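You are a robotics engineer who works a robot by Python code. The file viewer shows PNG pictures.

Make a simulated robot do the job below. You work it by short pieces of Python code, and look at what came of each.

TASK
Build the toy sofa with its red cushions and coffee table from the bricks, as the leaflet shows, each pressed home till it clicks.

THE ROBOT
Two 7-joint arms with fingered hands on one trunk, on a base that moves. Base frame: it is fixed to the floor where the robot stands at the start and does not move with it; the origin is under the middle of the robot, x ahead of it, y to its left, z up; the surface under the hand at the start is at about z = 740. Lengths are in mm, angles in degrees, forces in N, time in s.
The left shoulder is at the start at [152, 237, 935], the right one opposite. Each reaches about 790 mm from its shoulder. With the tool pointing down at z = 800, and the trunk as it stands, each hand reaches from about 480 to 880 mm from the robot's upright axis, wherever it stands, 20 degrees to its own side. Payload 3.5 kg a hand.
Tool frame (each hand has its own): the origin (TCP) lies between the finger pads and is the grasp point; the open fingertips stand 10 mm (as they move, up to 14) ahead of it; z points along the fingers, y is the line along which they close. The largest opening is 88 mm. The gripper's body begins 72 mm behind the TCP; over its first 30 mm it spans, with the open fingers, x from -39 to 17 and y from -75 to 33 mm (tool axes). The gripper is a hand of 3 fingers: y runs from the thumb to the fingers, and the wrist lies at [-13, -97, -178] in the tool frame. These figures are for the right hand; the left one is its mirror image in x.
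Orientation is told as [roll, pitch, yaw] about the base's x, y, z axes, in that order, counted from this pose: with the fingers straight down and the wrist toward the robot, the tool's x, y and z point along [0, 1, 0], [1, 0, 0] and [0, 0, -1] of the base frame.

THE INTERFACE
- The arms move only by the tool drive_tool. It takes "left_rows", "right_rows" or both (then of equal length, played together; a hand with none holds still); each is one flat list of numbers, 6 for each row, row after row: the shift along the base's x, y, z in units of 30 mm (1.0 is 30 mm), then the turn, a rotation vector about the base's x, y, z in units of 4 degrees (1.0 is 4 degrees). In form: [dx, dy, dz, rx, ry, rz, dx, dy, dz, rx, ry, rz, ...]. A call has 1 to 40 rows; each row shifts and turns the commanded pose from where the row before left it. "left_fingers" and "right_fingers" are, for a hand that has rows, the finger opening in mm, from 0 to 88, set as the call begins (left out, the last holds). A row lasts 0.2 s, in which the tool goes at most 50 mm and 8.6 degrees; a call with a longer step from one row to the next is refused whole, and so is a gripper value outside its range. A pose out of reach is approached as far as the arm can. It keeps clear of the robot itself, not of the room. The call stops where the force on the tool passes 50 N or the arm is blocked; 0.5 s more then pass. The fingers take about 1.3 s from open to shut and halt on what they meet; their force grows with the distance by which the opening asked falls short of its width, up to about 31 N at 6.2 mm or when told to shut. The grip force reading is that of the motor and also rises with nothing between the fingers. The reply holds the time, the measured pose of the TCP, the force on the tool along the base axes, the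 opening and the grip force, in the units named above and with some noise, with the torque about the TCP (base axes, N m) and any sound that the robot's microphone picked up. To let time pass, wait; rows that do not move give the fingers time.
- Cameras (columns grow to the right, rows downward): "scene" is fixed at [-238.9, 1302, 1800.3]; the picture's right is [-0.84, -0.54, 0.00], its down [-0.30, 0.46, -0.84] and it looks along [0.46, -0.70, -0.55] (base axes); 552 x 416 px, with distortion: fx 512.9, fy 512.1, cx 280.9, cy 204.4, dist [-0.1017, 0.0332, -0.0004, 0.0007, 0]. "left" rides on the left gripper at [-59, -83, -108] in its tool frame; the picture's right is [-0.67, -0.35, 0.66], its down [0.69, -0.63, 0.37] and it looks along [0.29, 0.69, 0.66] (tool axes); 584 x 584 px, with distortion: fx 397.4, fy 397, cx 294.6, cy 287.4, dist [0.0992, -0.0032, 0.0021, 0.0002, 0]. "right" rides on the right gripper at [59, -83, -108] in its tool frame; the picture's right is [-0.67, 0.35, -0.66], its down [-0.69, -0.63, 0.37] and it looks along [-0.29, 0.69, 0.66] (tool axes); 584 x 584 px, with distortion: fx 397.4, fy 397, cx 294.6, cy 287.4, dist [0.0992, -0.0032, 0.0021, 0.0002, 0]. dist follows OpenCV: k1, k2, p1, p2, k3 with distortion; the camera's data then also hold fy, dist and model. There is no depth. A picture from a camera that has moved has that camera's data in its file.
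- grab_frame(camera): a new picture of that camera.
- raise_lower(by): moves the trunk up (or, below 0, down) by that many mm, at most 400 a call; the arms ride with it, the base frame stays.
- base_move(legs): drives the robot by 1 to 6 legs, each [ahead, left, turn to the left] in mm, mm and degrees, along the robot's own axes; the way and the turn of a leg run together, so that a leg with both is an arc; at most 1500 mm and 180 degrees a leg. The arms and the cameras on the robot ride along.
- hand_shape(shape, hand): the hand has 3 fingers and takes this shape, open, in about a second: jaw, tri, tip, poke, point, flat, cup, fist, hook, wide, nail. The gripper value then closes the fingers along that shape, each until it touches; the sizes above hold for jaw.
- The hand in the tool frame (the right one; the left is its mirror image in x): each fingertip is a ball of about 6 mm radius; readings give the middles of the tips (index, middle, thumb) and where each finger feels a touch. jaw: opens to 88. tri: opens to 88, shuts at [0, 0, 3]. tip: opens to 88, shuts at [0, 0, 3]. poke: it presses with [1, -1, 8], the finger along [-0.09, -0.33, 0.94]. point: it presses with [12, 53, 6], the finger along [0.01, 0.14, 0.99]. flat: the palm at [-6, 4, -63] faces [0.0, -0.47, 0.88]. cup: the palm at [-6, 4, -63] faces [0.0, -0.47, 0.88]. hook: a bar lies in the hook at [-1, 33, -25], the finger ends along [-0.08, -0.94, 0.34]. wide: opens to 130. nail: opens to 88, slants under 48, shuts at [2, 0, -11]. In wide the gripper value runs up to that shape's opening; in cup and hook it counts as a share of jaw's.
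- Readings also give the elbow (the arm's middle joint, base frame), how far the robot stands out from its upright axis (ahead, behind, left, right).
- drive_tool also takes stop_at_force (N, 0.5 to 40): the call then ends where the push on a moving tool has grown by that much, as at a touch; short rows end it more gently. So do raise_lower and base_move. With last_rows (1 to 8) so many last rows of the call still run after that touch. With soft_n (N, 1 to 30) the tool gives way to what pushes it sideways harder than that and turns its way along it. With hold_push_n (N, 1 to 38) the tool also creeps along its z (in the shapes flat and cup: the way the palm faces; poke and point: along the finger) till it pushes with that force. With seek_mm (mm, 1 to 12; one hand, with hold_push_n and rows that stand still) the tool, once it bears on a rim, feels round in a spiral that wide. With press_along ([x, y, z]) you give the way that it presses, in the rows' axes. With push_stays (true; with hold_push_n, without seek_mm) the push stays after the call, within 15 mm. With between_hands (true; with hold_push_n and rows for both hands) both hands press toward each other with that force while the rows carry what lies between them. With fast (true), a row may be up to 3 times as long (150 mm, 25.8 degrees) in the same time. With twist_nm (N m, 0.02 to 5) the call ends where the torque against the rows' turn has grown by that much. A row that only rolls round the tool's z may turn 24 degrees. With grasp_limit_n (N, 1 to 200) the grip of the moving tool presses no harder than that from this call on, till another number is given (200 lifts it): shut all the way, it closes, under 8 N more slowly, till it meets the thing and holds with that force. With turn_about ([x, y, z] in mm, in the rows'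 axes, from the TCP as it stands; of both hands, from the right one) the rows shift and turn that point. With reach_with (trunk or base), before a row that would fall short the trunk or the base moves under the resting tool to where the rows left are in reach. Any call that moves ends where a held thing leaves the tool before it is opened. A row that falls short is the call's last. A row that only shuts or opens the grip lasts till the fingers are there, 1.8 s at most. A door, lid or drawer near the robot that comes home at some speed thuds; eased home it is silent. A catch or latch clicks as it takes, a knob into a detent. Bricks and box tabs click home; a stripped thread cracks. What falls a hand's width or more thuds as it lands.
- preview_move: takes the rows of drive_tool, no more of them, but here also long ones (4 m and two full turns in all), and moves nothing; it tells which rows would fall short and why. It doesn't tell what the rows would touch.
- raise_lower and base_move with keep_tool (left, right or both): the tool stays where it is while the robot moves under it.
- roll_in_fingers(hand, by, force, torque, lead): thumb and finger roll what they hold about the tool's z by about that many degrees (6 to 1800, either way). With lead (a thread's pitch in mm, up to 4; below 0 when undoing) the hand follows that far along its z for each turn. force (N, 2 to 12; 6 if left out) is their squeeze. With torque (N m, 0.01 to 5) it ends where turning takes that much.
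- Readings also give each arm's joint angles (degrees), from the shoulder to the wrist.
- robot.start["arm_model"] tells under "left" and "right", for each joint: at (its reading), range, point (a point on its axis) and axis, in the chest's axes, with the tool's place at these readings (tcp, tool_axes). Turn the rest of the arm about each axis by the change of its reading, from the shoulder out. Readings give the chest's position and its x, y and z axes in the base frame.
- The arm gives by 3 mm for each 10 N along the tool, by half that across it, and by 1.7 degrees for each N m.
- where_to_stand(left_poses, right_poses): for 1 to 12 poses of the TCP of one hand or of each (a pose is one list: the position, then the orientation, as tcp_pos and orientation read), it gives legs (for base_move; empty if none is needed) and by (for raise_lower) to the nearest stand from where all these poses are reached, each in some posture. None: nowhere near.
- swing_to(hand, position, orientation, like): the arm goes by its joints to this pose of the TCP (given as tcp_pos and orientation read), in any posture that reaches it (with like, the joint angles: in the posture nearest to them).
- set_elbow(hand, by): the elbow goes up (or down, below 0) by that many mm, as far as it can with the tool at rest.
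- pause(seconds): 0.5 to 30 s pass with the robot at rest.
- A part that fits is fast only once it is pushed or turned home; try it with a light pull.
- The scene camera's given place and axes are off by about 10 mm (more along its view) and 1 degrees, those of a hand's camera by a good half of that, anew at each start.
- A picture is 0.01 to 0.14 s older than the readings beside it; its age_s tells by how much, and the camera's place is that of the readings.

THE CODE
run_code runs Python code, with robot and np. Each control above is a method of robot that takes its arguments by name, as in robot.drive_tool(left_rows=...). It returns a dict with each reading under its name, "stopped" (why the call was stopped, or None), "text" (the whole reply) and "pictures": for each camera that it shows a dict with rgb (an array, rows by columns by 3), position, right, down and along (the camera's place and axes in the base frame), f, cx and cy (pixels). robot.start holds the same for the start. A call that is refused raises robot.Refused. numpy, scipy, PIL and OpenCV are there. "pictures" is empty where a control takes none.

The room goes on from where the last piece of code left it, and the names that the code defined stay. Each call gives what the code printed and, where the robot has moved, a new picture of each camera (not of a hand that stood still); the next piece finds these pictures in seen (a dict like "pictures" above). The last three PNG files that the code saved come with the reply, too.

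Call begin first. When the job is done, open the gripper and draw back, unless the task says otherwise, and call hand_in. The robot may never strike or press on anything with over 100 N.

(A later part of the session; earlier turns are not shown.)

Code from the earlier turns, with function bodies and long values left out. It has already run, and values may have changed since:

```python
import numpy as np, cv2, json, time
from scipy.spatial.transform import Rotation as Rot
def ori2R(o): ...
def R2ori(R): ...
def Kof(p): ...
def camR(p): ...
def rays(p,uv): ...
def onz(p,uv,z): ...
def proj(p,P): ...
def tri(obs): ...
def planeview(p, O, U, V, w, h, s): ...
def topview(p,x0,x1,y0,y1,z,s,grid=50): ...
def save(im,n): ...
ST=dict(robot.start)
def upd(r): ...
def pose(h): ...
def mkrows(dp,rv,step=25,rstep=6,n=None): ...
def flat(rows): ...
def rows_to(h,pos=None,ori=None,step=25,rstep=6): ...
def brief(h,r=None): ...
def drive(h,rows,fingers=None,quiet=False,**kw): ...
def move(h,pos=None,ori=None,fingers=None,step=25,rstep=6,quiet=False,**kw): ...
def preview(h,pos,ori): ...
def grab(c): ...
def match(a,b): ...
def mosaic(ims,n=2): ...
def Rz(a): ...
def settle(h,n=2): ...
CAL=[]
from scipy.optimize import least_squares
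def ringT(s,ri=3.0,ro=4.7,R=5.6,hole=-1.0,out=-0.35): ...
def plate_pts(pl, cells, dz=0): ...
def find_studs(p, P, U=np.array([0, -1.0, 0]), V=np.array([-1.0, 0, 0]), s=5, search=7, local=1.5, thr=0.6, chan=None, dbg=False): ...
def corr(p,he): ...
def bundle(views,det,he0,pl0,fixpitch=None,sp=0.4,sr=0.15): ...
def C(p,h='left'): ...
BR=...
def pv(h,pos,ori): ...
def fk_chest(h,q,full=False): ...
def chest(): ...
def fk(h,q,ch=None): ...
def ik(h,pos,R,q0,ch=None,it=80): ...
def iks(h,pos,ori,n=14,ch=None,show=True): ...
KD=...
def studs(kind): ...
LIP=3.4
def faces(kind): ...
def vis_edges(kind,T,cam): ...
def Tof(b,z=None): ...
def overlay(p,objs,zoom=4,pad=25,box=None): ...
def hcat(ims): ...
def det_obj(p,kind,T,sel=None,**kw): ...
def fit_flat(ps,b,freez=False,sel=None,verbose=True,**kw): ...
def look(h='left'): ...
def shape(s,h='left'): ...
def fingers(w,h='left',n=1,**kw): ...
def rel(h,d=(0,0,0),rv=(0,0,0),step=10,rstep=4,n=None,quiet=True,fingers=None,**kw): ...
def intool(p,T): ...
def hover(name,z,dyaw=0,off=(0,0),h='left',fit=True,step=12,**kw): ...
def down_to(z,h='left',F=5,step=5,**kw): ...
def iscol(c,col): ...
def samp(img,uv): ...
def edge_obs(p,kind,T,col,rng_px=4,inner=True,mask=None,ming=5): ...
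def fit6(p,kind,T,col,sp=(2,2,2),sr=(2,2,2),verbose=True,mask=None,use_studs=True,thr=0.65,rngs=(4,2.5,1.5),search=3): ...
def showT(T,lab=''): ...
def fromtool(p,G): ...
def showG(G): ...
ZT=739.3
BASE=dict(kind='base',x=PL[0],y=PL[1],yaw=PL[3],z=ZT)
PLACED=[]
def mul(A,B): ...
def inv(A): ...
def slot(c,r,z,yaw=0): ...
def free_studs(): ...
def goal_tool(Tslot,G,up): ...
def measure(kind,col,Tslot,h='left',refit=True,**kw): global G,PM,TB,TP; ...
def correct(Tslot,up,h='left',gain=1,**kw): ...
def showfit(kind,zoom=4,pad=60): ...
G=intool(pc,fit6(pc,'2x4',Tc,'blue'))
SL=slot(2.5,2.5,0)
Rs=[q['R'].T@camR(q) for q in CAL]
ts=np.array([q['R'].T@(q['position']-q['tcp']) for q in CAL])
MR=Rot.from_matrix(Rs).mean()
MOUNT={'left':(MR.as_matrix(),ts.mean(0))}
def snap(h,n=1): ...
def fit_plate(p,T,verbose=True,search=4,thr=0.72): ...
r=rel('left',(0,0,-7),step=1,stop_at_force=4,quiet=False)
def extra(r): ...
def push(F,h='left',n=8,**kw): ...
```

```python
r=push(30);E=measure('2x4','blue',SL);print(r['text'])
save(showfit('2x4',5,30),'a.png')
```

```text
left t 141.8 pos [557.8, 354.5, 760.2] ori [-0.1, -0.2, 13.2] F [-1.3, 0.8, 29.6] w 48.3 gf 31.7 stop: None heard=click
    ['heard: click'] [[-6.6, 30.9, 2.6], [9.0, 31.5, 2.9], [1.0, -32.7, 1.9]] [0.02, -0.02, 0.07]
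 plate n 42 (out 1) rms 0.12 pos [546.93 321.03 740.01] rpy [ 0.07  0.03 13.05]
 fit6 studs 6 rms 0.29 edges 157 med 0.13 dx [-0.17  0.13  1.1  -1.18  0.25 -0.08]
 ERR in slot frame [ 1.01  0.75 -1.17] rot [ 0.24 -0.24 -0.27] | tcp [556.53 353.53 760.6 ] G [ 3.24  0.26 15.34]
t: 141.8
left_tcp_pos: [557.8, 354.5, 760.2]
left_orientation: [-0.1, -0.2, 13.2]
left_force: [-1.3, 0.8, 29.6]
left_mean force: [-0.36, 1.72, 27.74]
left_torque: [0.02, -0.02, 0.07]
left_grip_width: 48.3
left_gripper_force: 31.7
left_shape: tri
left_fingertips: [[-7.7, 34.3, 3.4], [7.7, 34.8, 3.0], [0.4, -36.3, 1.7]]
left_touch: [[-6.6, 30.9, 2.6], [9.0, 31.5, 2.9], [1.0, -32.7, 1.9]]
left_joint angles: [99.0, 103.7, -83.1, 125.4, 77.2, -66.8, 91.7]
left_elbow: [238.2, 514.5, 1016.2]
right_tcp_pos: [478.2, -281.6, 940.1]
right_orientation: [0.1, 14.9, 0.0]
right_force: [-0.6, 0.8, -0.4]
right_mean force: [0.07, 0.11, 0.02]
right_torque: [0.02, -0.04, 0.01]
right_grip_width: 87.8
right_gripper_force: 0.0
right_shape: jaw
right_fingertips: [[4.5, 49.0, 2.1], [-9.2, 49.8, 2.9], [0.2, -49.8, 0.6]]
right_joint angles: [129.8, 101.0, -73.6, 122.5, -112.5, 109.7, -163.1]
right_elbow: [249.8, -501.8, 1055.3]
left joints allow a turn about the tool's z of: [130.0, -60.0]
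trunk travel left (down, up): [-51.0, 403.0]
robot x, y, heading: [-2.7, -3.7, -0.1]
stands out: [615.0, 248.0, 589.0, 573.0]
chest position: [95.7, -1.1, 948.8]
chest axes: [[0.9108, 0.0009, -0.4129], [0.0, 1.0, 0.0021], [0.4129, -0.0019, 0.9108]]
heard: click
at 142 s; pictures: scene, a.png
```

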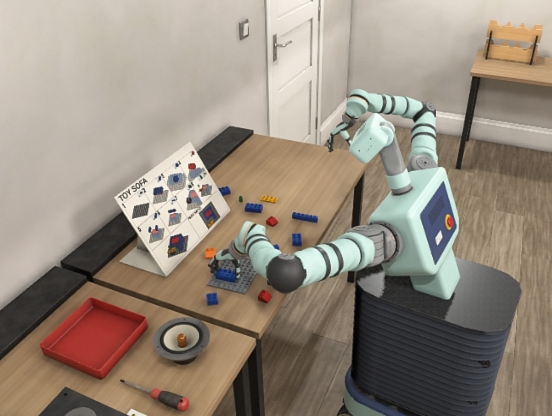

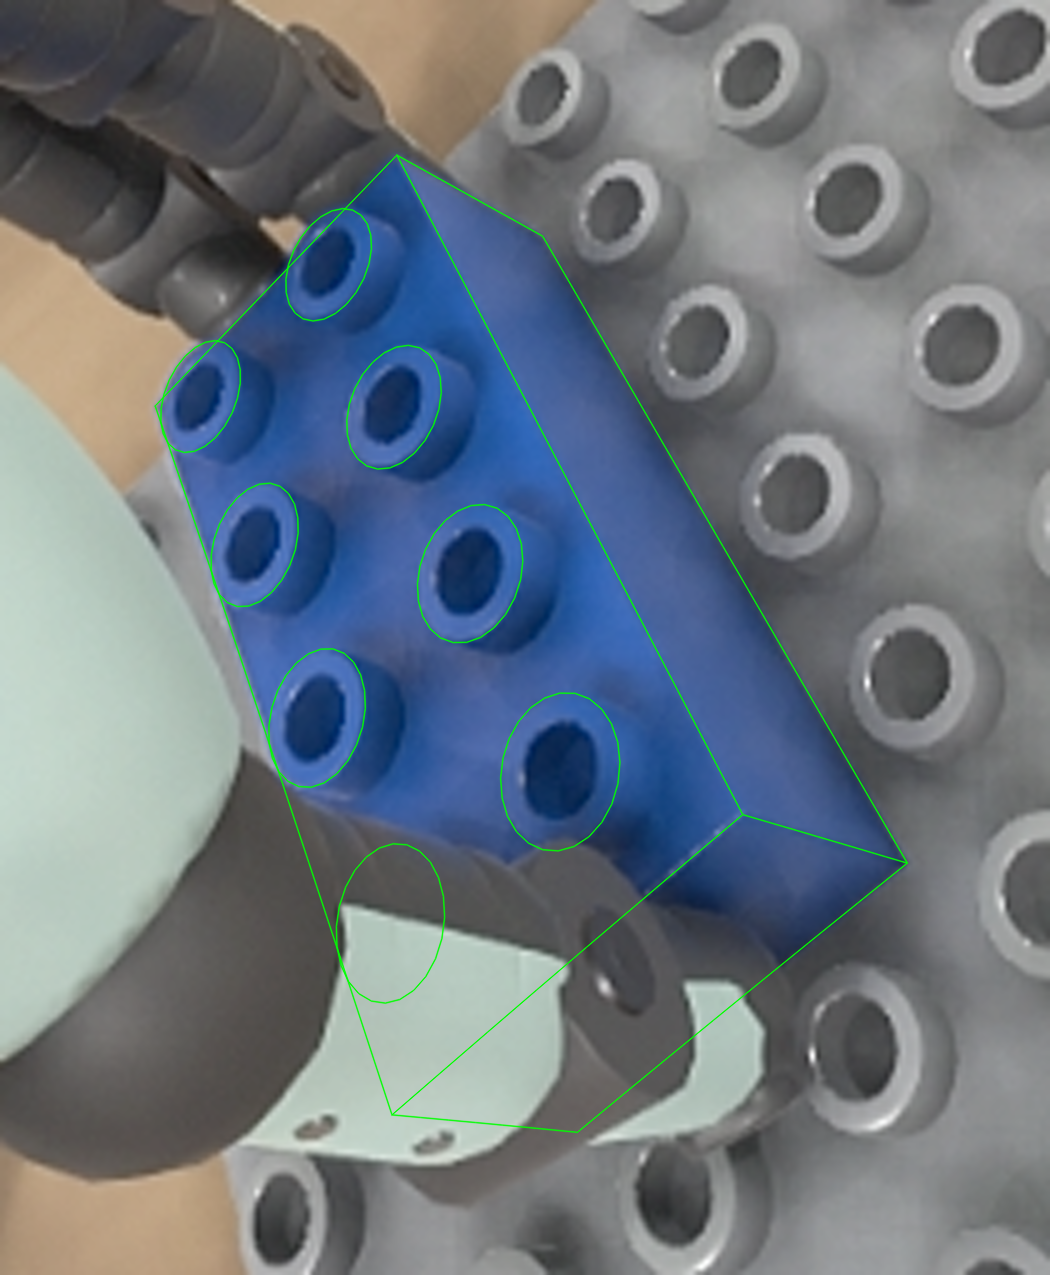

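```python
def force(h='left'):
    r=drive(h,[[0]*6]*3,quiet=True);return np.array(r[h+'_mean force'])
def unload(h='left',to=3):
    for i in range(6):
        F=force(h);print('  F',F,ST[h+'_tcp_pos'])
        if F[2]<to+1.5: break
        rel(h,(0,0,min(4,(F[2]-to)*0.2)),step=2)
Pseat=[PM]
unload()
fingers(76,n=3);brief('left');Pseat.append(look())
rel('left',(0,0,15),step=4);settle('left');Pseat.append(look())
rel('left',(0,0,45),step=10,quiet=False);settle('left');Pseat.append(look())
PLACED.append(('2x4',SL))
for pp in Pseat:
    TP=fit_plate(pp,Tof(BASE));T=mul(TP,SL)
    Sx,px,ss=det_obj(pp,'2x4',T,search=1,local=1.2);E=edge_obs(pp,'2x4',T,'blue',2)
    def res(x):
        S2=Sx+[0,0,x[0]];X=E[:,:3].copy();X[:,2]=X[:,2]*(19.2+x[1]-x[4])/19.2+x[4];X[:,0]*=1+x[2]/31.85;X[:,1]*=1+x[3]/15.85
        return np.r_[(proj(pp,S2@T[0].T+T[1])-px).ravel()/.2,((proj(pp,X@T[0].T+T[1])-E[:,3:5])*E[:,5:7]).sum(1)/.4,x/2]
    f=least_squares(res,np.zeros(5),loss='cauchy');print('dstud,dH,dX,dY,dbottom',f.x,np.std(f.fun[:2*len(Sx)])*.2,np.median(np.abs(f.fun[2*len(Sx):]))*.4)
```

```text
F [-0.82  1.38 29.22] [557.8, 354.5, 760.3]
  F [ 1.86  1.16 20.97] [557.6, 354.7, 760.7]
  F [ 1.18  0.98 13.36] [558.5, 353.6, 760.9]
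  F [1.06 0.91 9.77] [558.5, 353.6, 761.1]
  F [0.91 0.45 7.57] [558.5, 353.7, 761.3]
  F [1.12 0.07 5.65] [558.4, 353.7, 761.4]
left t 150.5 pos [557.2, 356.1, 760.6] ori [-0.1, 0.2, 13.2] F [0.2, 0.5, 0.2] w 74.9 gf 0.1 stop: None heard=click
left t 153.5 pos [557.8, 355.0, 817.8] ori [-0.1, 0.2, 13.2] F [0.4, 0.2, 0.5] w 74.7 gf 0.2 stop: None
 plate n 46 (out 2) rms 0.12 pos [546.93 321.03 740.  ] rpy [ 0.06  0.03 13.05]
dstud,dH,dX,dY,dbottom [-0.04 -0.09 -0.15 -0.15  0.37] 0.24876071939051345 0.11514866855285255
 plate n 45 (out 2) rms 0.14 pos [546.41 321.59 739.3 ] rpy [ 0.02  0.02 12.81]
dstud,dH,dX,dY,dbottom [-0.02 -0.06 -0.13 -0.15  0.41] 0.17314733830387583 0.10808049747647053
 plate n 43 (out 0) rms 0.10 pos [547.03 321.59 740.09] rpy [ 0.13  0.07 12.86]
dstud,dH,dX,dY,dbottom [-0.07 -0.08 -0.13 -0.13  0.41] 0.1465618431000572 0.10827336845228669
 plate n 52 (out 2) rms 0.12 pos [546.08 321.15 738.61] rpy [ 0.08 -0.07 12.8 ]
dstud,dH,dX,dY,dbottom [-0.12 -0.13 -0.12 -0.1   0.44] 0.10116106525656635 0.1090652746363408
at 154 s; pictures: scene, left
```

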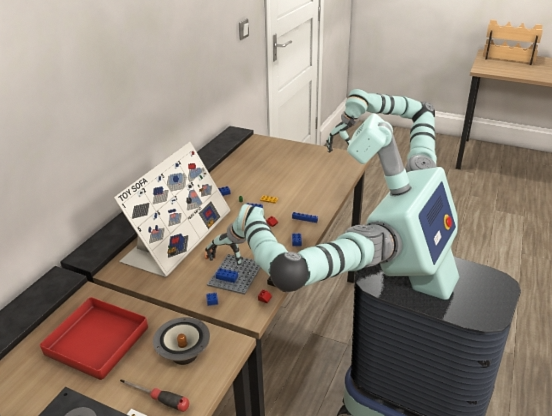

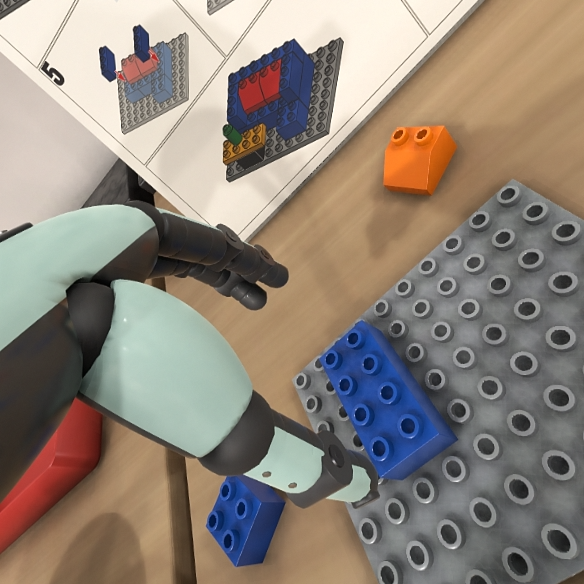

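```python
def upd(r):
    for k in ('heard','left_touch','right_touch'): ST.pop(k,None)
    for k,v in r.items():
        if k!='pictures': ST[k]=v
    if 'heard' in r: print('*** HEARD',r['heard'],'at',r['t'])
    return r
def faces(kind):
    a,b,h=KD[kind];X=a*8-0.29;Y=b*8-0.29;z0=0.41;h=h-0.09
    prof=[(-X,z0),(X,z0),(X,h),(-X,h)] if kind!='slope' else [(-X,z0),(X,z0),(X,h),(SLX,h),(-X,LIP)]
    n=len(prof);V=[(x,-Y,z) for x,z in prof]+[(x,Y,z) for x,z in prof]
    F=[list(range(n)),list(range(2*n-1,n-1,-1))]+[[i,i+n,(i+1)%n+n,(i+1)%n] for i in range(n)]
    return np.array(V,float),F
SLX=0.0
for pp in Pseat:
    TP=fit_plate(pp,Tof(BASE),False);T=fit6(pp,'2x4',mul(TP,SL),'blue');E=mul(inv(mul(TP,SL)),T);print(E[1],Rot.from_matrix(E[0]).as_rotvec(degrees=True))
fingers(88)
move('left',[557,340,860],None,step=15,quiet=True)
b=BR['B']
move('left',[b['x']-40,b['y'],860],[0,0,b['yaw']],step=20);settle('left');p=look();BR['B']=fit_flat([p],b)
p1=hover('B',800)
b=BR['B'];save(hcat([overlay(q,[(b['kind'],Tof(b))],zoom=3) for q in (p,p1)]),'a.png')
```

```text
fit6 studs 6 rms 0.25 edges 158 med 0.09 dx [ 0.09  0.04 -0.1   0.03  0.01 -0.07]
[ 0.09  0.05 -0.1 ] [ 0.03  0.01 -0.07]
 fit6 studs 6 rms 0.17 edges 162 med 0.08 dx [ 0.09  0.05 -0.09  0.04 -0.02 -0.06]
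[ 0.1   0.05 -0.09] [ 0.04 -0.02 -0.06]
 fit6 studs 6 rms 0.10 edges 165 med 0.07 dx [ 0.04  0.01 -0.05  0.06 -0.05 -0.05]
[ 0.05  0.03 -0.05] [ 0.06 -0.05 -0.05]
 fit6 studs 8 rms 0.11 edges 215 med 0.07 dx [ 0.02 -0.02 -0.04 -0.02 -0.19 -0.17]
[ 0.06 -0.02 -0.04] [-0.02 -0.19 -0.17]
left t 165.5 pos [672.7, -18.7, 859.2] ori [0.0, 0.2, 19.7] F [0.4, -0.4, 0.0] w 80.3 gf 0.2 stop: None
2x4 x 708.54 y -16.75 yaw 20.44 z 739.30 n [8] rms 0.20
2x4 x 708.60 y -17.52 yaw 20.51 z 739.30 n [8] rms 0.07
  tcp [707.92 -18.2  799.94] [0.1, 0.0, 20.1] brick-tcp [0.68 0.67] q [121.1, 27.3, -82.8, 66.0, 94.4, -101.1, 118.9]
at 169 s; pictures: scene, left, a.png
```

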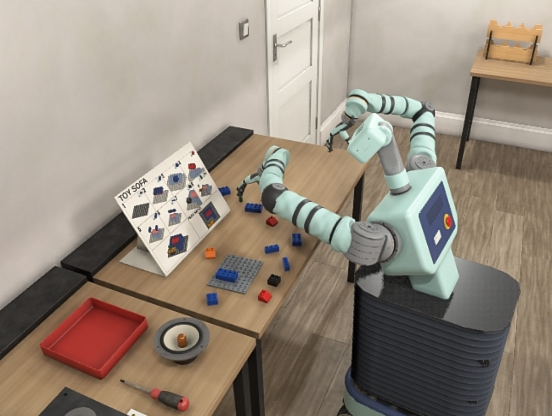

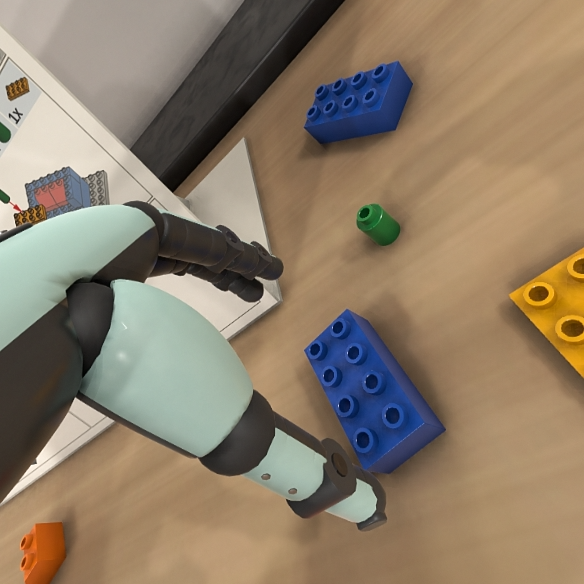

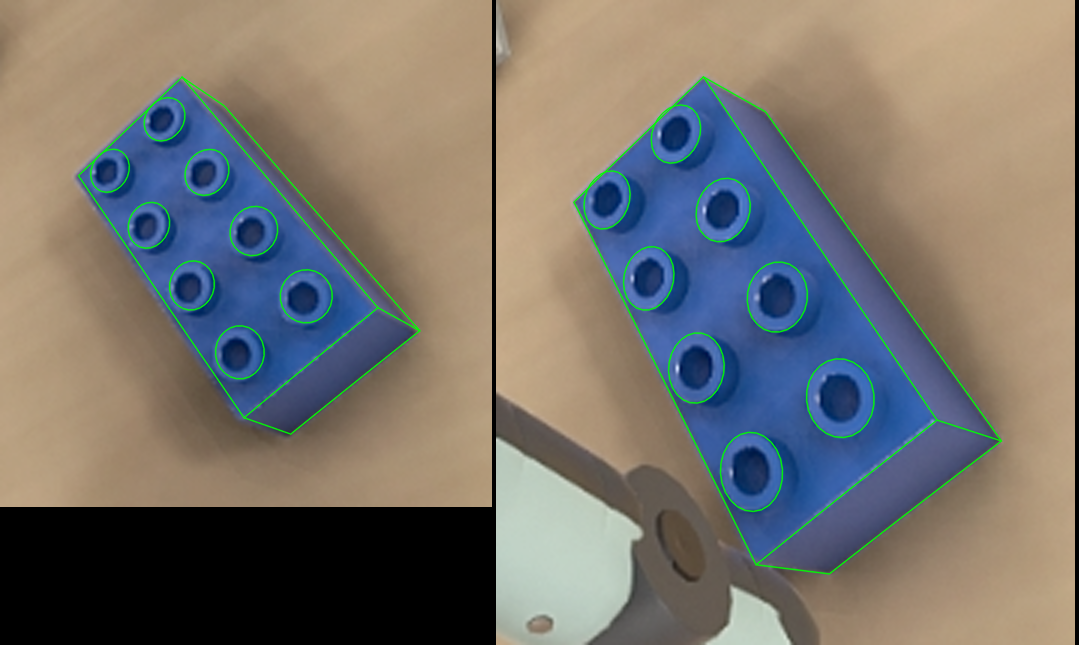

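```python
COL={'A':'blue','B':'blue','C':'blue','a3':'blue','b3':'blue','blue':'blue','long':'blue','red1':'red','red2':'red','black':'black','yellow':'yellow','green':'green'}
def pick(name,p,hz=17,open_w=80,dyaw=0,off=(0,0),lift=30,h='left',close_kw={},**kw):
    global G,PK
    b=BR[name];tg=np.array([b['x'],b['y'],0])+Rz(b['yaw'])@np.array([off[0],off[1],0])
    d=tg-p['tcp'];d[2]=0;rv=Rot.from_matrix(ori2R([0,0,b['yaw']+dyaw])@p['R'].T).as_rotvec(degrees=True)
    rel(h,d,rv,fingers=open_w,n=2)
    r=rel(h,(0,0,b['z']+hz-p['tcp'][2]),step=5,stop_at_force=5,quiet=False)
    if r['stopped']: return False
    r=fingers(0,h,n=4,**close_kw);print('  w',r[h+'_grip_width'],'gf',r[h+'_gripper_force'],'touch',r.get(h+'_touch'),'F',r[h+'_force'])
    pb=look(h);T=fit6(pb,b['kind'],Tof(b),COL[name],**kw);G=intool(pb,T);showG(G)
    rel(h,(0,0,lift),step=6);settle(h);PK=look(h)
    T=fit6(PK,b['kind'],fromtool(PK,G),COL[name],**kw);G=intool(PK,T);showG(G);brief(h)
    return True
def carry(SLx,zc=830,up=30,h='left',step=20):
    p0=pose(h)[0];move(h,[p0[0],p0[1],zc],None,step=12,quiet=True)
    Tt=goal_tool(SLx,G,up)
    move(h,[Tt[1][0],Tt[1][1],zc],Tt[0],step=step,rstep=5,quiet=True)
    move(h,Tt[1],Tt[0],step=8);settle(h);print(ST[h+'_joint angles'])
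if pick('B',p1):
    SL=slot(4.5,2.5,0);carry(SL,up=35)
    E=measure('2x4','blue',SL);correct(SL,26);E=measure('2x4','blue',SL)
    save(showfit('2x4'),'a.png')
```

```text
left t 173.6 pos [710.1, -15.9, 755.6] ori [0.1, -0.1, 20.7] F [0.5, -0.1, 1.2] w 78.0 gf 0.1 stop: None
  w 49.5 gf 30.9 touch [[-7.2, 33.9, 3.8], [7.7, 34.1, 2.1], [-0.5, -30.2, 3.2]] F [0.7, 0.3, 1.2]
 fit6 studs 7 rms 0.15 edges 164 med 0.07 dx [2.86 2.   0.69 0.07 0.02 1.19]
 in hand: pos [ 0.5   2.34 17.68] axes z [  0.12   0.08 -57.3 ] x [ 0.97 57.29  0.08]
 fit6 studs 7 rms 0.24 edges 164 med 0.10 dx [-0.02  0.37 -0.11  0.22 -0.03 -1.9 ]
 in hand: pos [ 0.91  2.32 17.8 ] axes z [ -0.1    0.05 -57.3 ] x [-0.93 57.29  0.05]
left t 177.2 pos [708.8, -16.3, 786.3] ori [0.1, -0.1, 20.7] F [-0.7, 0.0, -0.9] w 48.9 gf 31.2 stop: None
left t 184.7 pos [559.2, 323.4, 796.1] ori [-0.1, -0.1, 13.9] F [0.1, -0.1, -0.5] w 48.6 gf 31.1 stop: None
[104.0, 101.1, -78.5, 127.5, 86.5, -78.5, 96.9]
 plate n 44 (out 0) rms 0.11 pos [546.97 321.28 740.56] rpy [ 0.03 -0.01 12.91]
 fit6 studs 6 rms 0.27 edges 158 med 0.09 dx [-0.16 -0.08  0.21 -0.31  0.35  1.14]
 ERR in slot frame [-1.29 -0.81 34.93] rot [-0.3   0.31  1.28] | tcp [559.61 322.51 799.46] G [ 0.77  2.1  17.58]
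 plate n 37 (out 1) rms 0.11 pos [546.77 321.86 739.87] rpy [ 0.04  0.02 12.85]
 fit6 studs 6 rms 0.28 edges 160 med 0.09 dx [-0.08 -0.05  0.1  -0.02  0.08  0.02]
 ERR in slot frame [ 0.34 -0.34 26.03] rot [-0.32  0.49  0.29] | tcp [561.   324.01 789.79] G [ 0.72  2.   17.48]
at 186 s; pictures: scene, left, a.png
```

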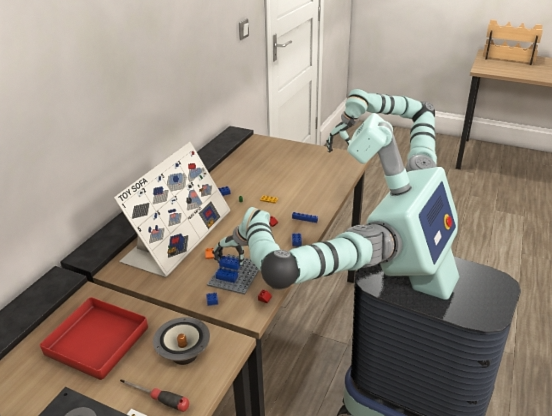

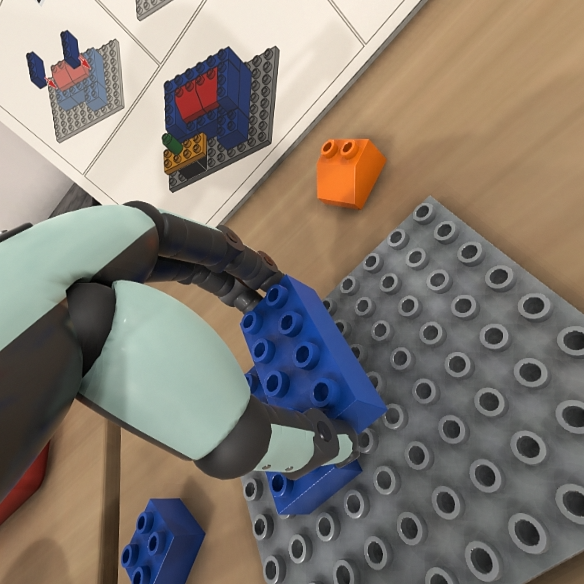

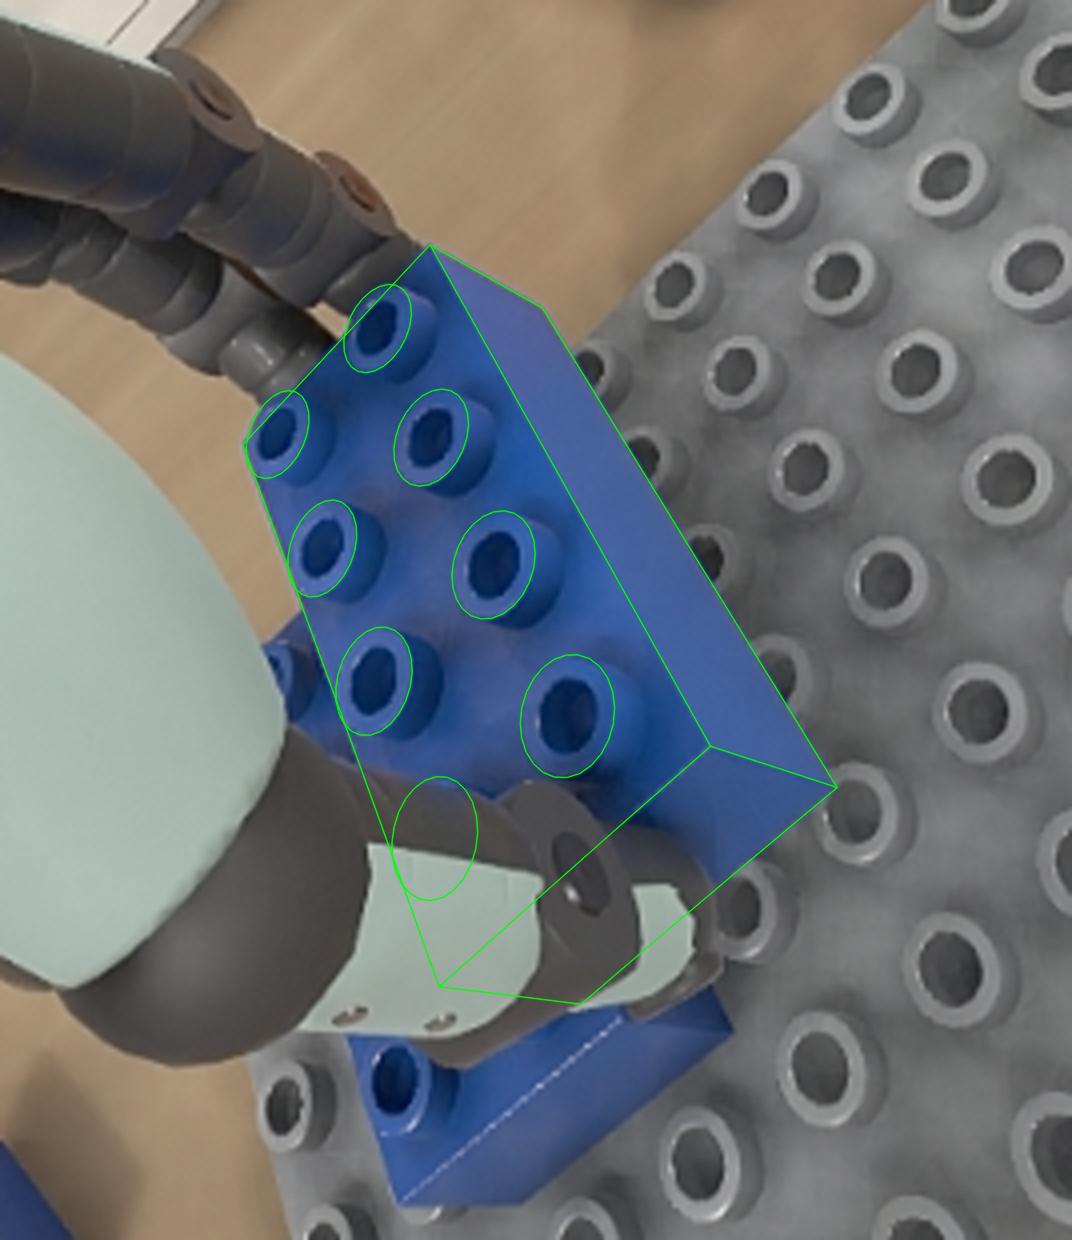

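```python
def correct(Tslot,up,off=(0,0),h='left',gain=1,F=None):
    Tg=mul(TP,Tslot);Tg=(Tg[0],Tg[1]+Tg[0]@np.array([off[0],off[1],up]));Tt=mul(Tg,inv(G))
    rv=Rot.from_matrix(Tt[0]@PM['R'].T).as_rotvec(degrees=True)*gain
    # shift so that the brick's origin goes where wanted, given the (partial) turn
    Rn=Rot.from_rotvec(rv,degrees=True).as_matrix()@PM['R'];cur=PM['tcp']+PM['R']@G[1]
    d=(Tg[1]-cur)*[gain,gain,1]+cur-Rn@G[1]-PM['tcp']
    kw={} if F is None else dict(stop_at_force=F)
    r=rel(h,d,rv,step=4,**kw);settle(h,1);return r
def servo(kind,col,Tslot,up,off=(0,0),tol=0.4,rtol=0.6,n=5,**kw):
    for i in range(n):
        r=correct(Tslot,up,off,gain=1 if i==0 else 0.7,F=4)
        E=measure(kind,col,Tslot,**kw)
        if r['stopped']: return E
        if np.abs(E[1][:2]-off).max()<tol and np.abs(Rot.from_matrix(E[0]).as_rotvec(degrees=True)).max()<rtol: break
    return E
E=servo('2x4','blue',SL,24,(0,-2),tol=0.8,n=2)
E=servo('2x4','blue',SL,8,(0,-1.5),tol=0.8,n=1)
E=servo('2x4','blue',SL,6,(0,-0.2))
r=rel('left',(0,0,-6),step=1,stop_at_force=4,quiet=False)
E=measure('2x4','blue',SL)
```

```text
plate n 37 (out 0) rms 0.10 pos [546.75 321.6  738.88] rpy [ 0.07 -0.12 12.84]
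 fit6 studs 6 rms 0.27 edges 158 med 0.10 dx [ 0.    0.02 -0.    0.07 -0.04 -0.03]
 ERR in slot frame [-0.08 -1.9  23.95] rot [ 0.06 -0.21 -0.1 ] | tcp [560.64 321.93 786.71] G [ 0.75  2.01 17.49]
 plate n 38 (out 1) rms 0.16 pos [546.19 321.73 739.79] rpy [-0.04  0.11 12.87]
 fit6 studs 6 rms 0.29 edges 161 med 0.13 dx [-0.01 -0.01  0.05  0.05 -0.16  0.01]
 ERR in slot frame [ 0.03 -1.08  7.99] rot [ 0.11 -0.37 -0.08] | tcp [560.11 322.99 771.57] G [ 0.75  2.03 17.44]
 plate n 38 (out 1) rms 0.17 pos [546.57 322.22 739.49] rpy [ 0.11 -0.02 12.82]
 fit6 studs 6 rms 0.25 edges 164 med 0.12 dx [ 0.03  0.03 -0.05  0.03 -0.02 -0.03]
 ERR in slot frame [-0.14 -0.04  5.78] rot [-0.02  0.15 -0.14] | tcp [560.16 324.4  769.15] G [ 0.79  2.07 17.49]
left t 191.3 pos [561.2, 323.5, 766.7] ori [0.0, -0.2, 12.6] F [0.5, 0.0, 1.3] w 48.7 gf 31.0 stop: stopped in row 6 (left hand): the force on the tool changed by as much as was asked; the commanded pose now lies on the row's line, as far along as the tool got
 plate n 38 (out 0) rms 0.16 pos [546.34 318.9  739.09] rpy [ 0.03 -0.02 12.52]
 fit6 studs 6 rms 0.22 edges 162 med 0.12 dx [-0.03  0.1   0.07 -0.   -0.06 -0.13]
 ERR in slot frame [-0.17 -0.01  3.52] rot [-0.04  0.04  0.14] | tcp [559.94 320.97 766.42] G [ 0.89  2.05 17.42]
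at 191 s; pictures: scene, left
```

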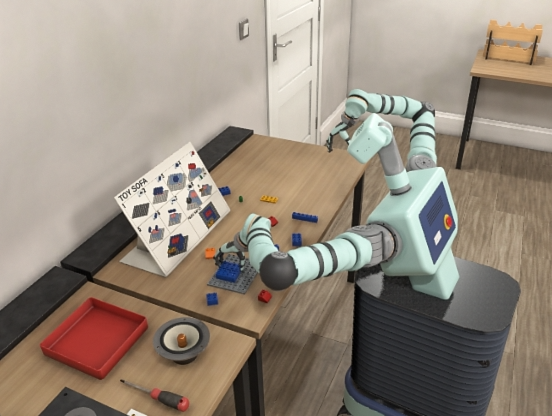

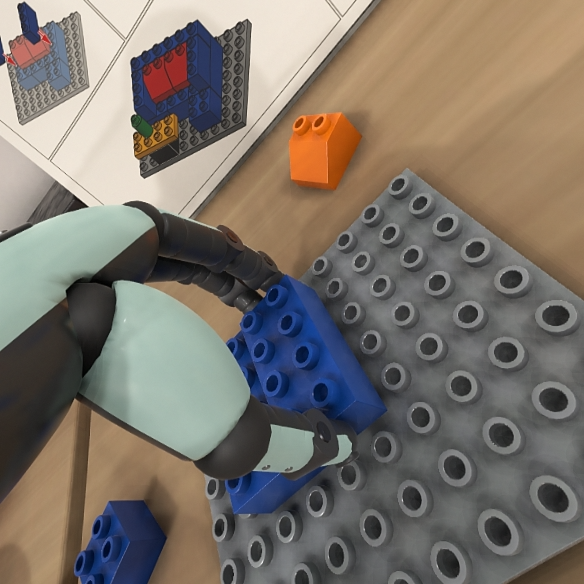

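```python
def press_home(kind,col,SLx,Fs=(15,24,30,36),**kw):
    for F in Fs:
        r=push(F);E=measure(kind,col,SLx,**kw)
        if 'click' in str(r.get('heard','')): return True
    return False
def unload(h='left',to=3):
    for i in range(6):
        F=force(h)
        if F[2]<to+1.5: break
        rel(h,(0,0,min(6,(F[2]-to)*0.3)),step=2)
    print('  unloaded',F)
def release(w,up=50,h='left'):
    unload(h);fingers(w,h,n=3);brief(h);rel(h,(0,0,15),step=4);rel(h,(0,0,up-15),step=10,quiet=False);settle(h)
def check(kind,col,SLx,**kw):
    global TP,PM,TB
    PM=look();TP=fit_plate(PM,Tof(BASE));BASE.update(x=TP[1][0],y=TP[1][1],yaw=Rot.from_matrix(TP[0]).as_euler('xyz',degrees=True)[2])
    TB=fit6(PM,kind,mul(TP,SLx),col,**kw);E=mul(inv(mul(TP,SLx)),TB);print(' SEAT',E[1],Rot.from_matrix(E[0]).as_rotvec(degrees=True));return E
if press_home('2x4','blue',SL):
    release(76);PLACED.append(('2x4',SL));check('2x4','blue',SL)
```

```text
left t 193.1 pos [560.6, 324.1, 765.1] ori [-0.1, -0.5, 12.7] F [0.5, 0.5, 15.2] w 48.7 gf 31.2 stop: None
    [] [[-7.2, 33.9, 3.6], [8.0, 34.1, 3.0], [1.3, -30.1, 1.6]] [0.02, -0.02, 0.02]
 plate n 38 (out 0) rms 0.16 pos [546.2  319.29 739.95] rpy [-0.02 -0.12 12.52]
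 fit6 studs 6 rms 0.24 edges 162 med 0.11 dx [-0.09  0.05  1.15  0.29  0.3  -0.04]
 ERR in slot frame [-0.22 -0.03  3.17] rot [0.23 0.06 0.15] | tcp [559.8  321.25 765.8 ] G [ 1.    1.91 16.27]
*** HEARD click at 194.9
left t 194.9 pos [561.9, 322.5, 762.1] ori [0.0, -0.7, 12.7] F [-0.8, 1.1, 24.0] w 48.4 gf 31.2 stop: None heard=click
    ['heard: click'] [[-6.6, 33.3, 2.9], [8.1, 34.2, 3.0], [1.4, -30.5, 2.6]] [-0.01, 0.06, 0.07]
 plate n 38 (out 1) rms 0.13 pos [545.8  319.98 738.52] rpy [ 0.05  0.01 12.42]
 fit6 studs 7 rms 0.12 edges 166 med 0.12 dx [-0.14  0.48  0.65 -0.15  0.23 -0.19]
 ERR in slot frame [-0.01  0.06 -0.04] rot [0.12 0.12 0.04] | tcp [559.88 321.62 760.47] G [ 1.45  1.72 15.62]
  unloaded [ 1.56 -0.5   3.86]
left t 202.2 pos [561.5, 324.0, 760.5] ori [0.0, -0.2, 12.5] F [0.4, 0.5, 0.6] w 77.8 gf 0.1 stop: None
left t 204.6 pos [560.4, 324.3, 811.4] ori [0.0, -0.2, 12.5] F [0.0, 0.0, 0.0] w 75.8 gf 0.0 stop: None
 plate n 47 (out 1) rms 0.12 pos [544.26 319.71 739.63] rpy [-0.01 -0.12 12.19]
 fit6 studs 8 rms 0.10 edges 201 med 0.09 dx [ 0.09  0.02 -0.16 -0.09 -0.22 -0.15]
 SEAT [ 0.14  0.   -0.16] [-0.09 -0.22 -0.15]
at 205 s; pictures: scene, left
```

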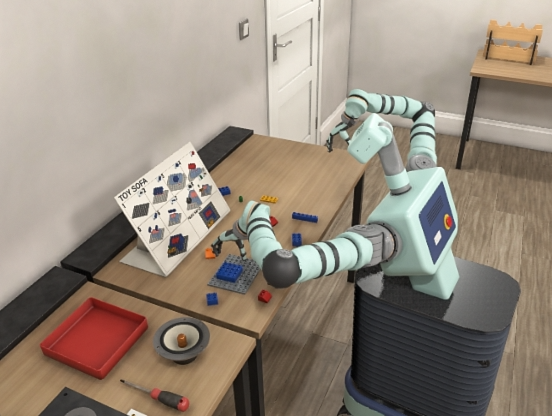

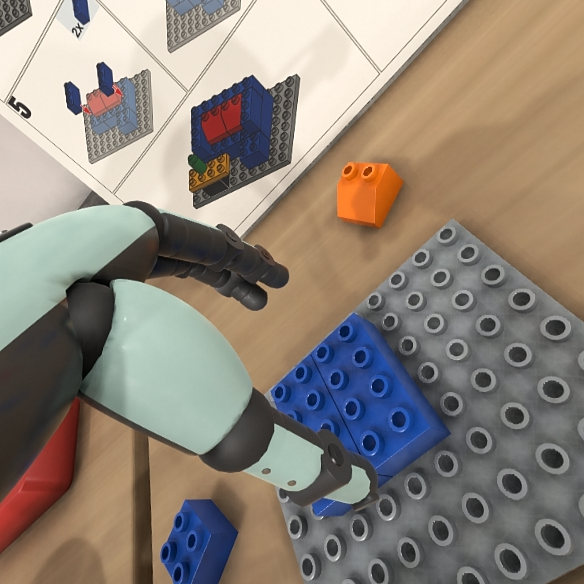

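```python
fingers(88);move('left',[560,250,880],[0,0,20],step=20,quiet=True)
r=robot.where_to_stand(left_poses=[[895,-54,756,0,0,56],[895,-54,860,0,0,56]]);print(r['text'])
c,A=chest()
for dx,dy in ((80,-250),(100,-300),(120,-200),(60,-350)):
    for z in (756,860):
        q,e,m,el=ik('left',[895,-54,z],ori2R([0,0,56]),[120,40,-90,70,110,-100,140],(c+[dx,dy,0],A));print(dx,dy,z,np.round(q),round(e,1),round(m),np.round(el))
sc=grab('scene')
for z in (600,650,700,750): print(z,onz(sc,[(357,277),(445,344),(517,284),(480,264),(358,300)],z)[:,:2].round().tolist())
save(cv2.resize(sc['rgb'][200:416,280:552],None,fx=4,fy=4,interpolation=cv2.INTER_CUBIC),'a.png')
```

```text
legs: [[300.0, -150.0, 0.0]]
by: 0.0
80 -250 756 [114.  15. -59.   2.  65. -89.  99.] 14.1 0 [538. -53. 938.]
80 -250 860 [124.  17. -57.   2.  67. -98.  97.] 20.1 0 [536. -53. 992.]
100 -300 756 [ 105.   34.  -63.   36.   75. -103.  114.] 0.0 34 [558. -35. 930.]
100 -300 860 [ 116.   34.  -62.   31.   82. -112.  110.] 0.0 29 [558. -50. 987.]
120 -200 756 [ 109.   25.  -67.   37.   82. -111.  126.] 0.0 35 [579.  13. 934.]
120 -200 860 [ 120.   25.  -68.   32.   90. -119.  123.] 0.0 30 [576.  -1. 993.]
60 -350 756 [111.  24. -64.   3.  69. -82.  89.] 23.7 1 [520. -99. 939.]
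60 -350 860 [121.  27. -61.   3.  69. -92.  87.] 29.6 1 [ 518. -100.  992.]
600 [[280.0, 8.0], [-85.0, 143.0], [-216.0, -261.0], [-73.0, -301.0], [226.0, 111.0]]
650 [[258.0, 62.0], [-92.0, 191.0], [-217.0, -196.0], [-80.0, -234.0], [207.0, 161.0]]
700 [[237.0, 116.0], [-98.0, 240.0], [-218.0, -131.0], [-87.0, -168.0], [187.0, 210.0]]
750 [[215.0, 169.0], [-105.0, 288.0], [-219.0, -66.0], [-94.0, -101.0], [168.0, 260.0]]
at 208 s; pictures: scene, left, a.png
```

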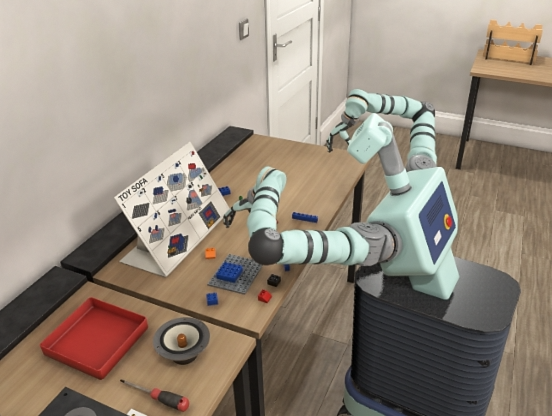

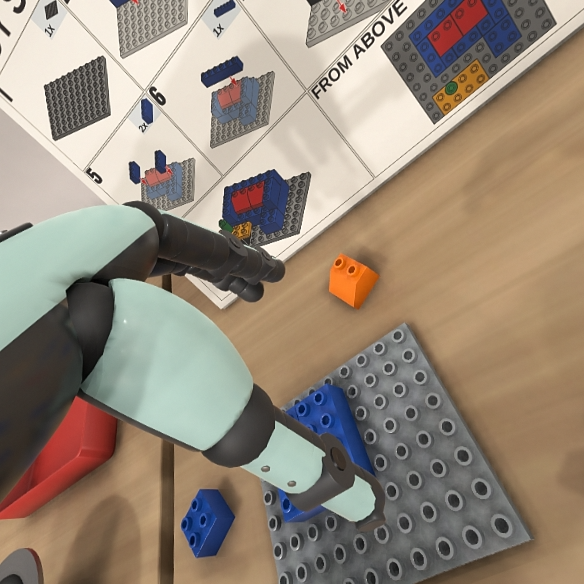

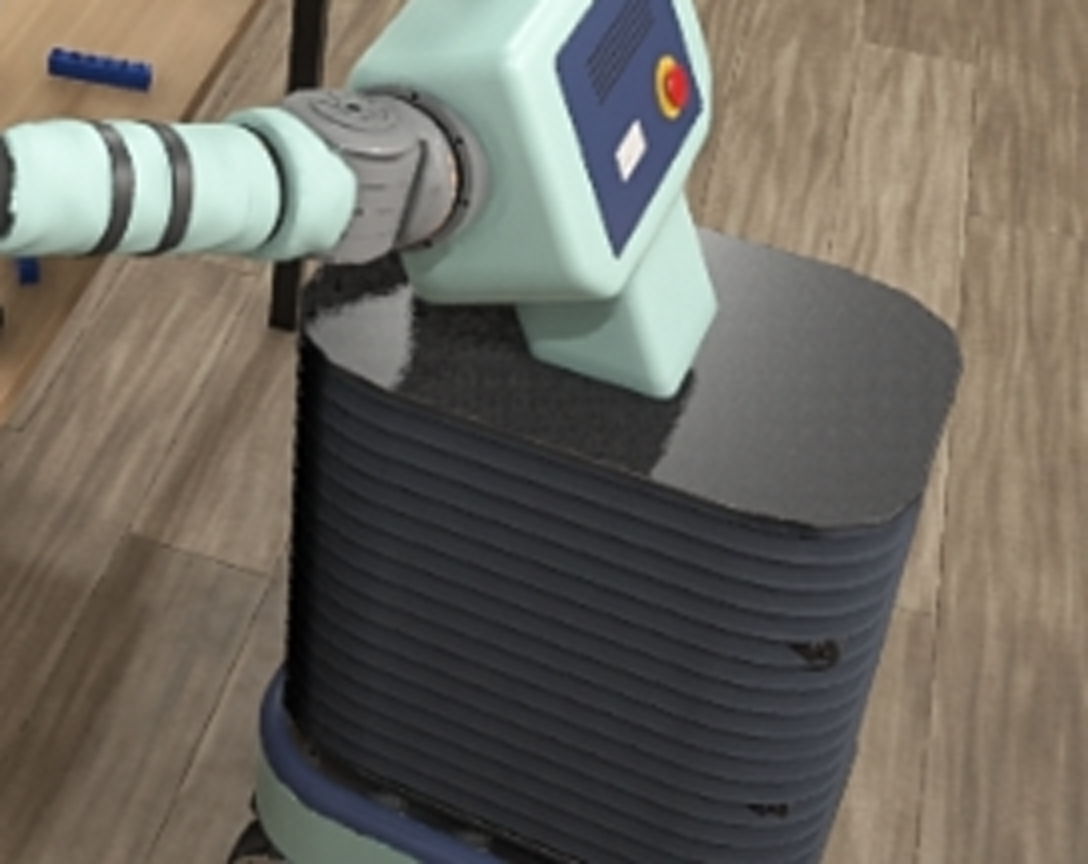

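```python
def bmove(legs,**kw):
    r=upd(robot.base_move(legs=legs,**kw));print(r['stopped'],r['robot x, y, heading'],r['left_tcp_pos'],r['left_orientation'],extra(r));return r
bmove([[0,-250,0],[135,0,0]])
move('left',[790,-70,880],[0,0,30],step=15);settle('left');p=look()
BR['C']=fit_flat([p],BR['C'])
b=BR['C'];save(overlay(p,[(b['kind'],Tof(b))],zoom=4),'a.png')
pv('left',[b['x'],b['y'],756],[0,0,b['yaw']])
save(topview(p,700,1000,-200,120,ZT,3),'b.png')
```

```text
None [133.7, -252.8, -0.2] [695.9, -4.6, 880.6] [0.2, -0.1, 20.0] []
left t 213.8 pos [791.1, -67.6, 879.2] ori [0.0, 0.2, 30.1] F [-0.4, 0.3, -0.1] w 86.9 gf 0.1 stop: None
2x4 x 898.77 y -58.22 yaw 54.30 z 739.30 n [4] rms 0.12
left [898.7733961485665, -58.22186099126505, 756] [0, 0, 54.30435177340773] every row is in reach
at 214 s; pictures: scene, right, left, a.png, b.png
```

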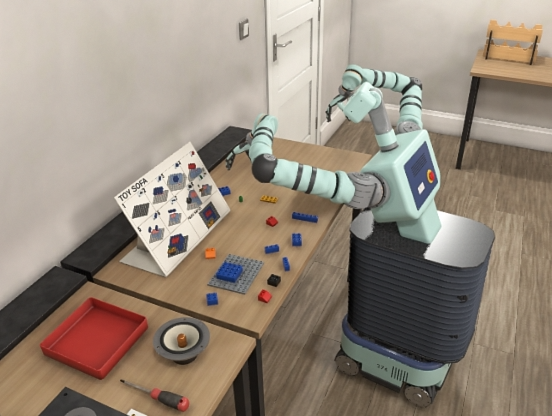

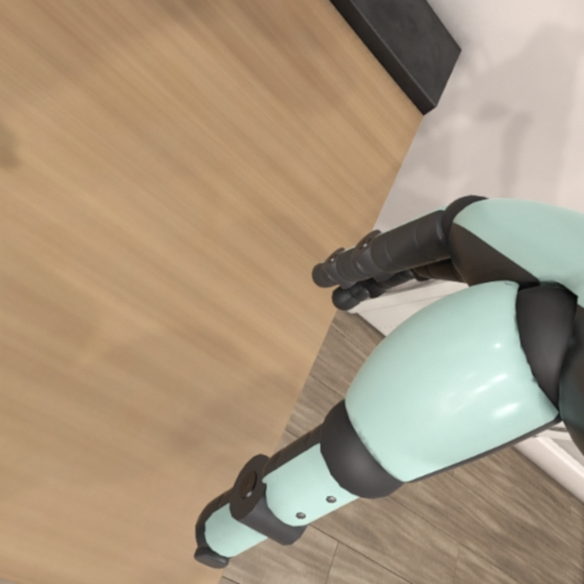

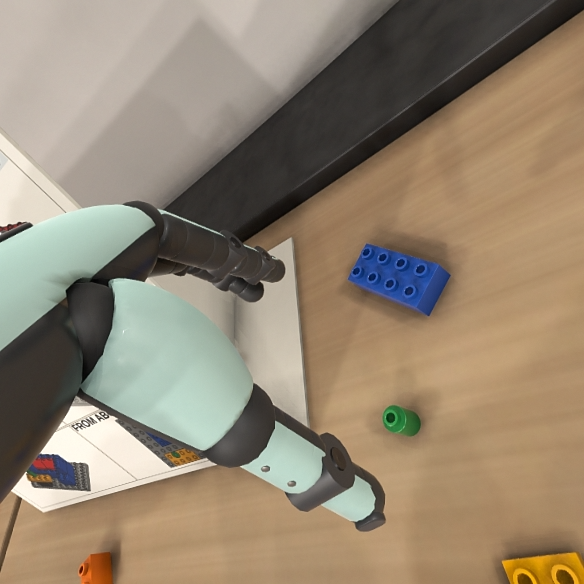

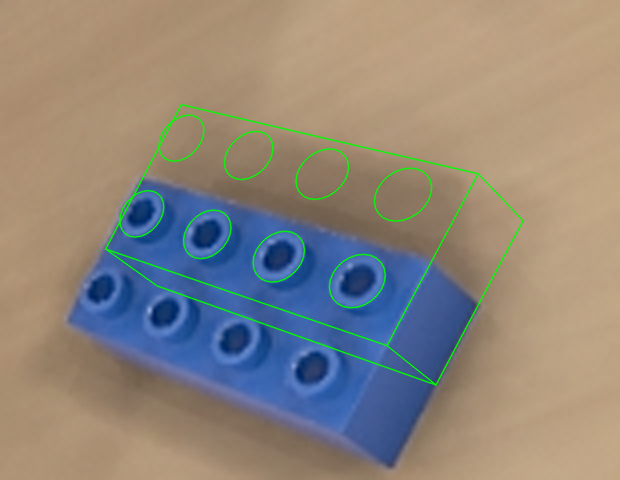

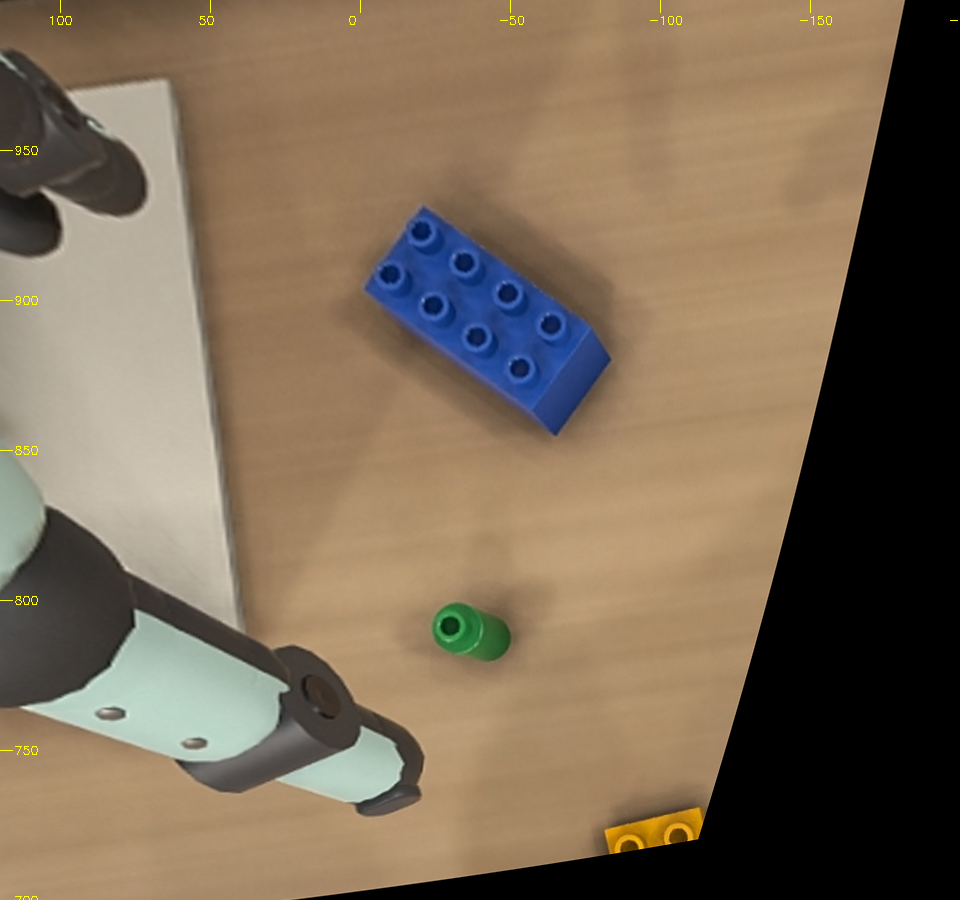

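```python
BR['C'].update(x=885.8,y=-48.9)
BR['C']=fit_flat([p],BR['C'])
BR['green'].update(x=786,y=-43);BR['green']=fit_flat([p],BR['green'])
move('left',[850,-70,840],[0,0,54.3],step=12,quiet=True)
p1=hover('C',800,step=8)
b=BR['C'];save(hcat([overlay(q,[(b['kind'],Tof(b))],zoom=3) for q in (p,p1)]),'a.png')
```

```text
2x4 x 885.73 y -48.83 yaw 54.23 z 739.30 n [8] rms 0.15
round x 787.10 y -42.72 yaw 0.00 z 739.30 n [1] rms 0.00
2x4 x 885.45 y -49.87 yaw 54.13 z 739.30 n [8] rms 0.17
  tcp [884.43 -50.15 800.17] [-0.2, 0.0, 54.5] brick-tcp [1.03 0.29] q [116.9, 45.8, -85.3, 64.2, 101.0, -111.4, 134.8]
at 218 s; pictures: scene, left, a.png
```

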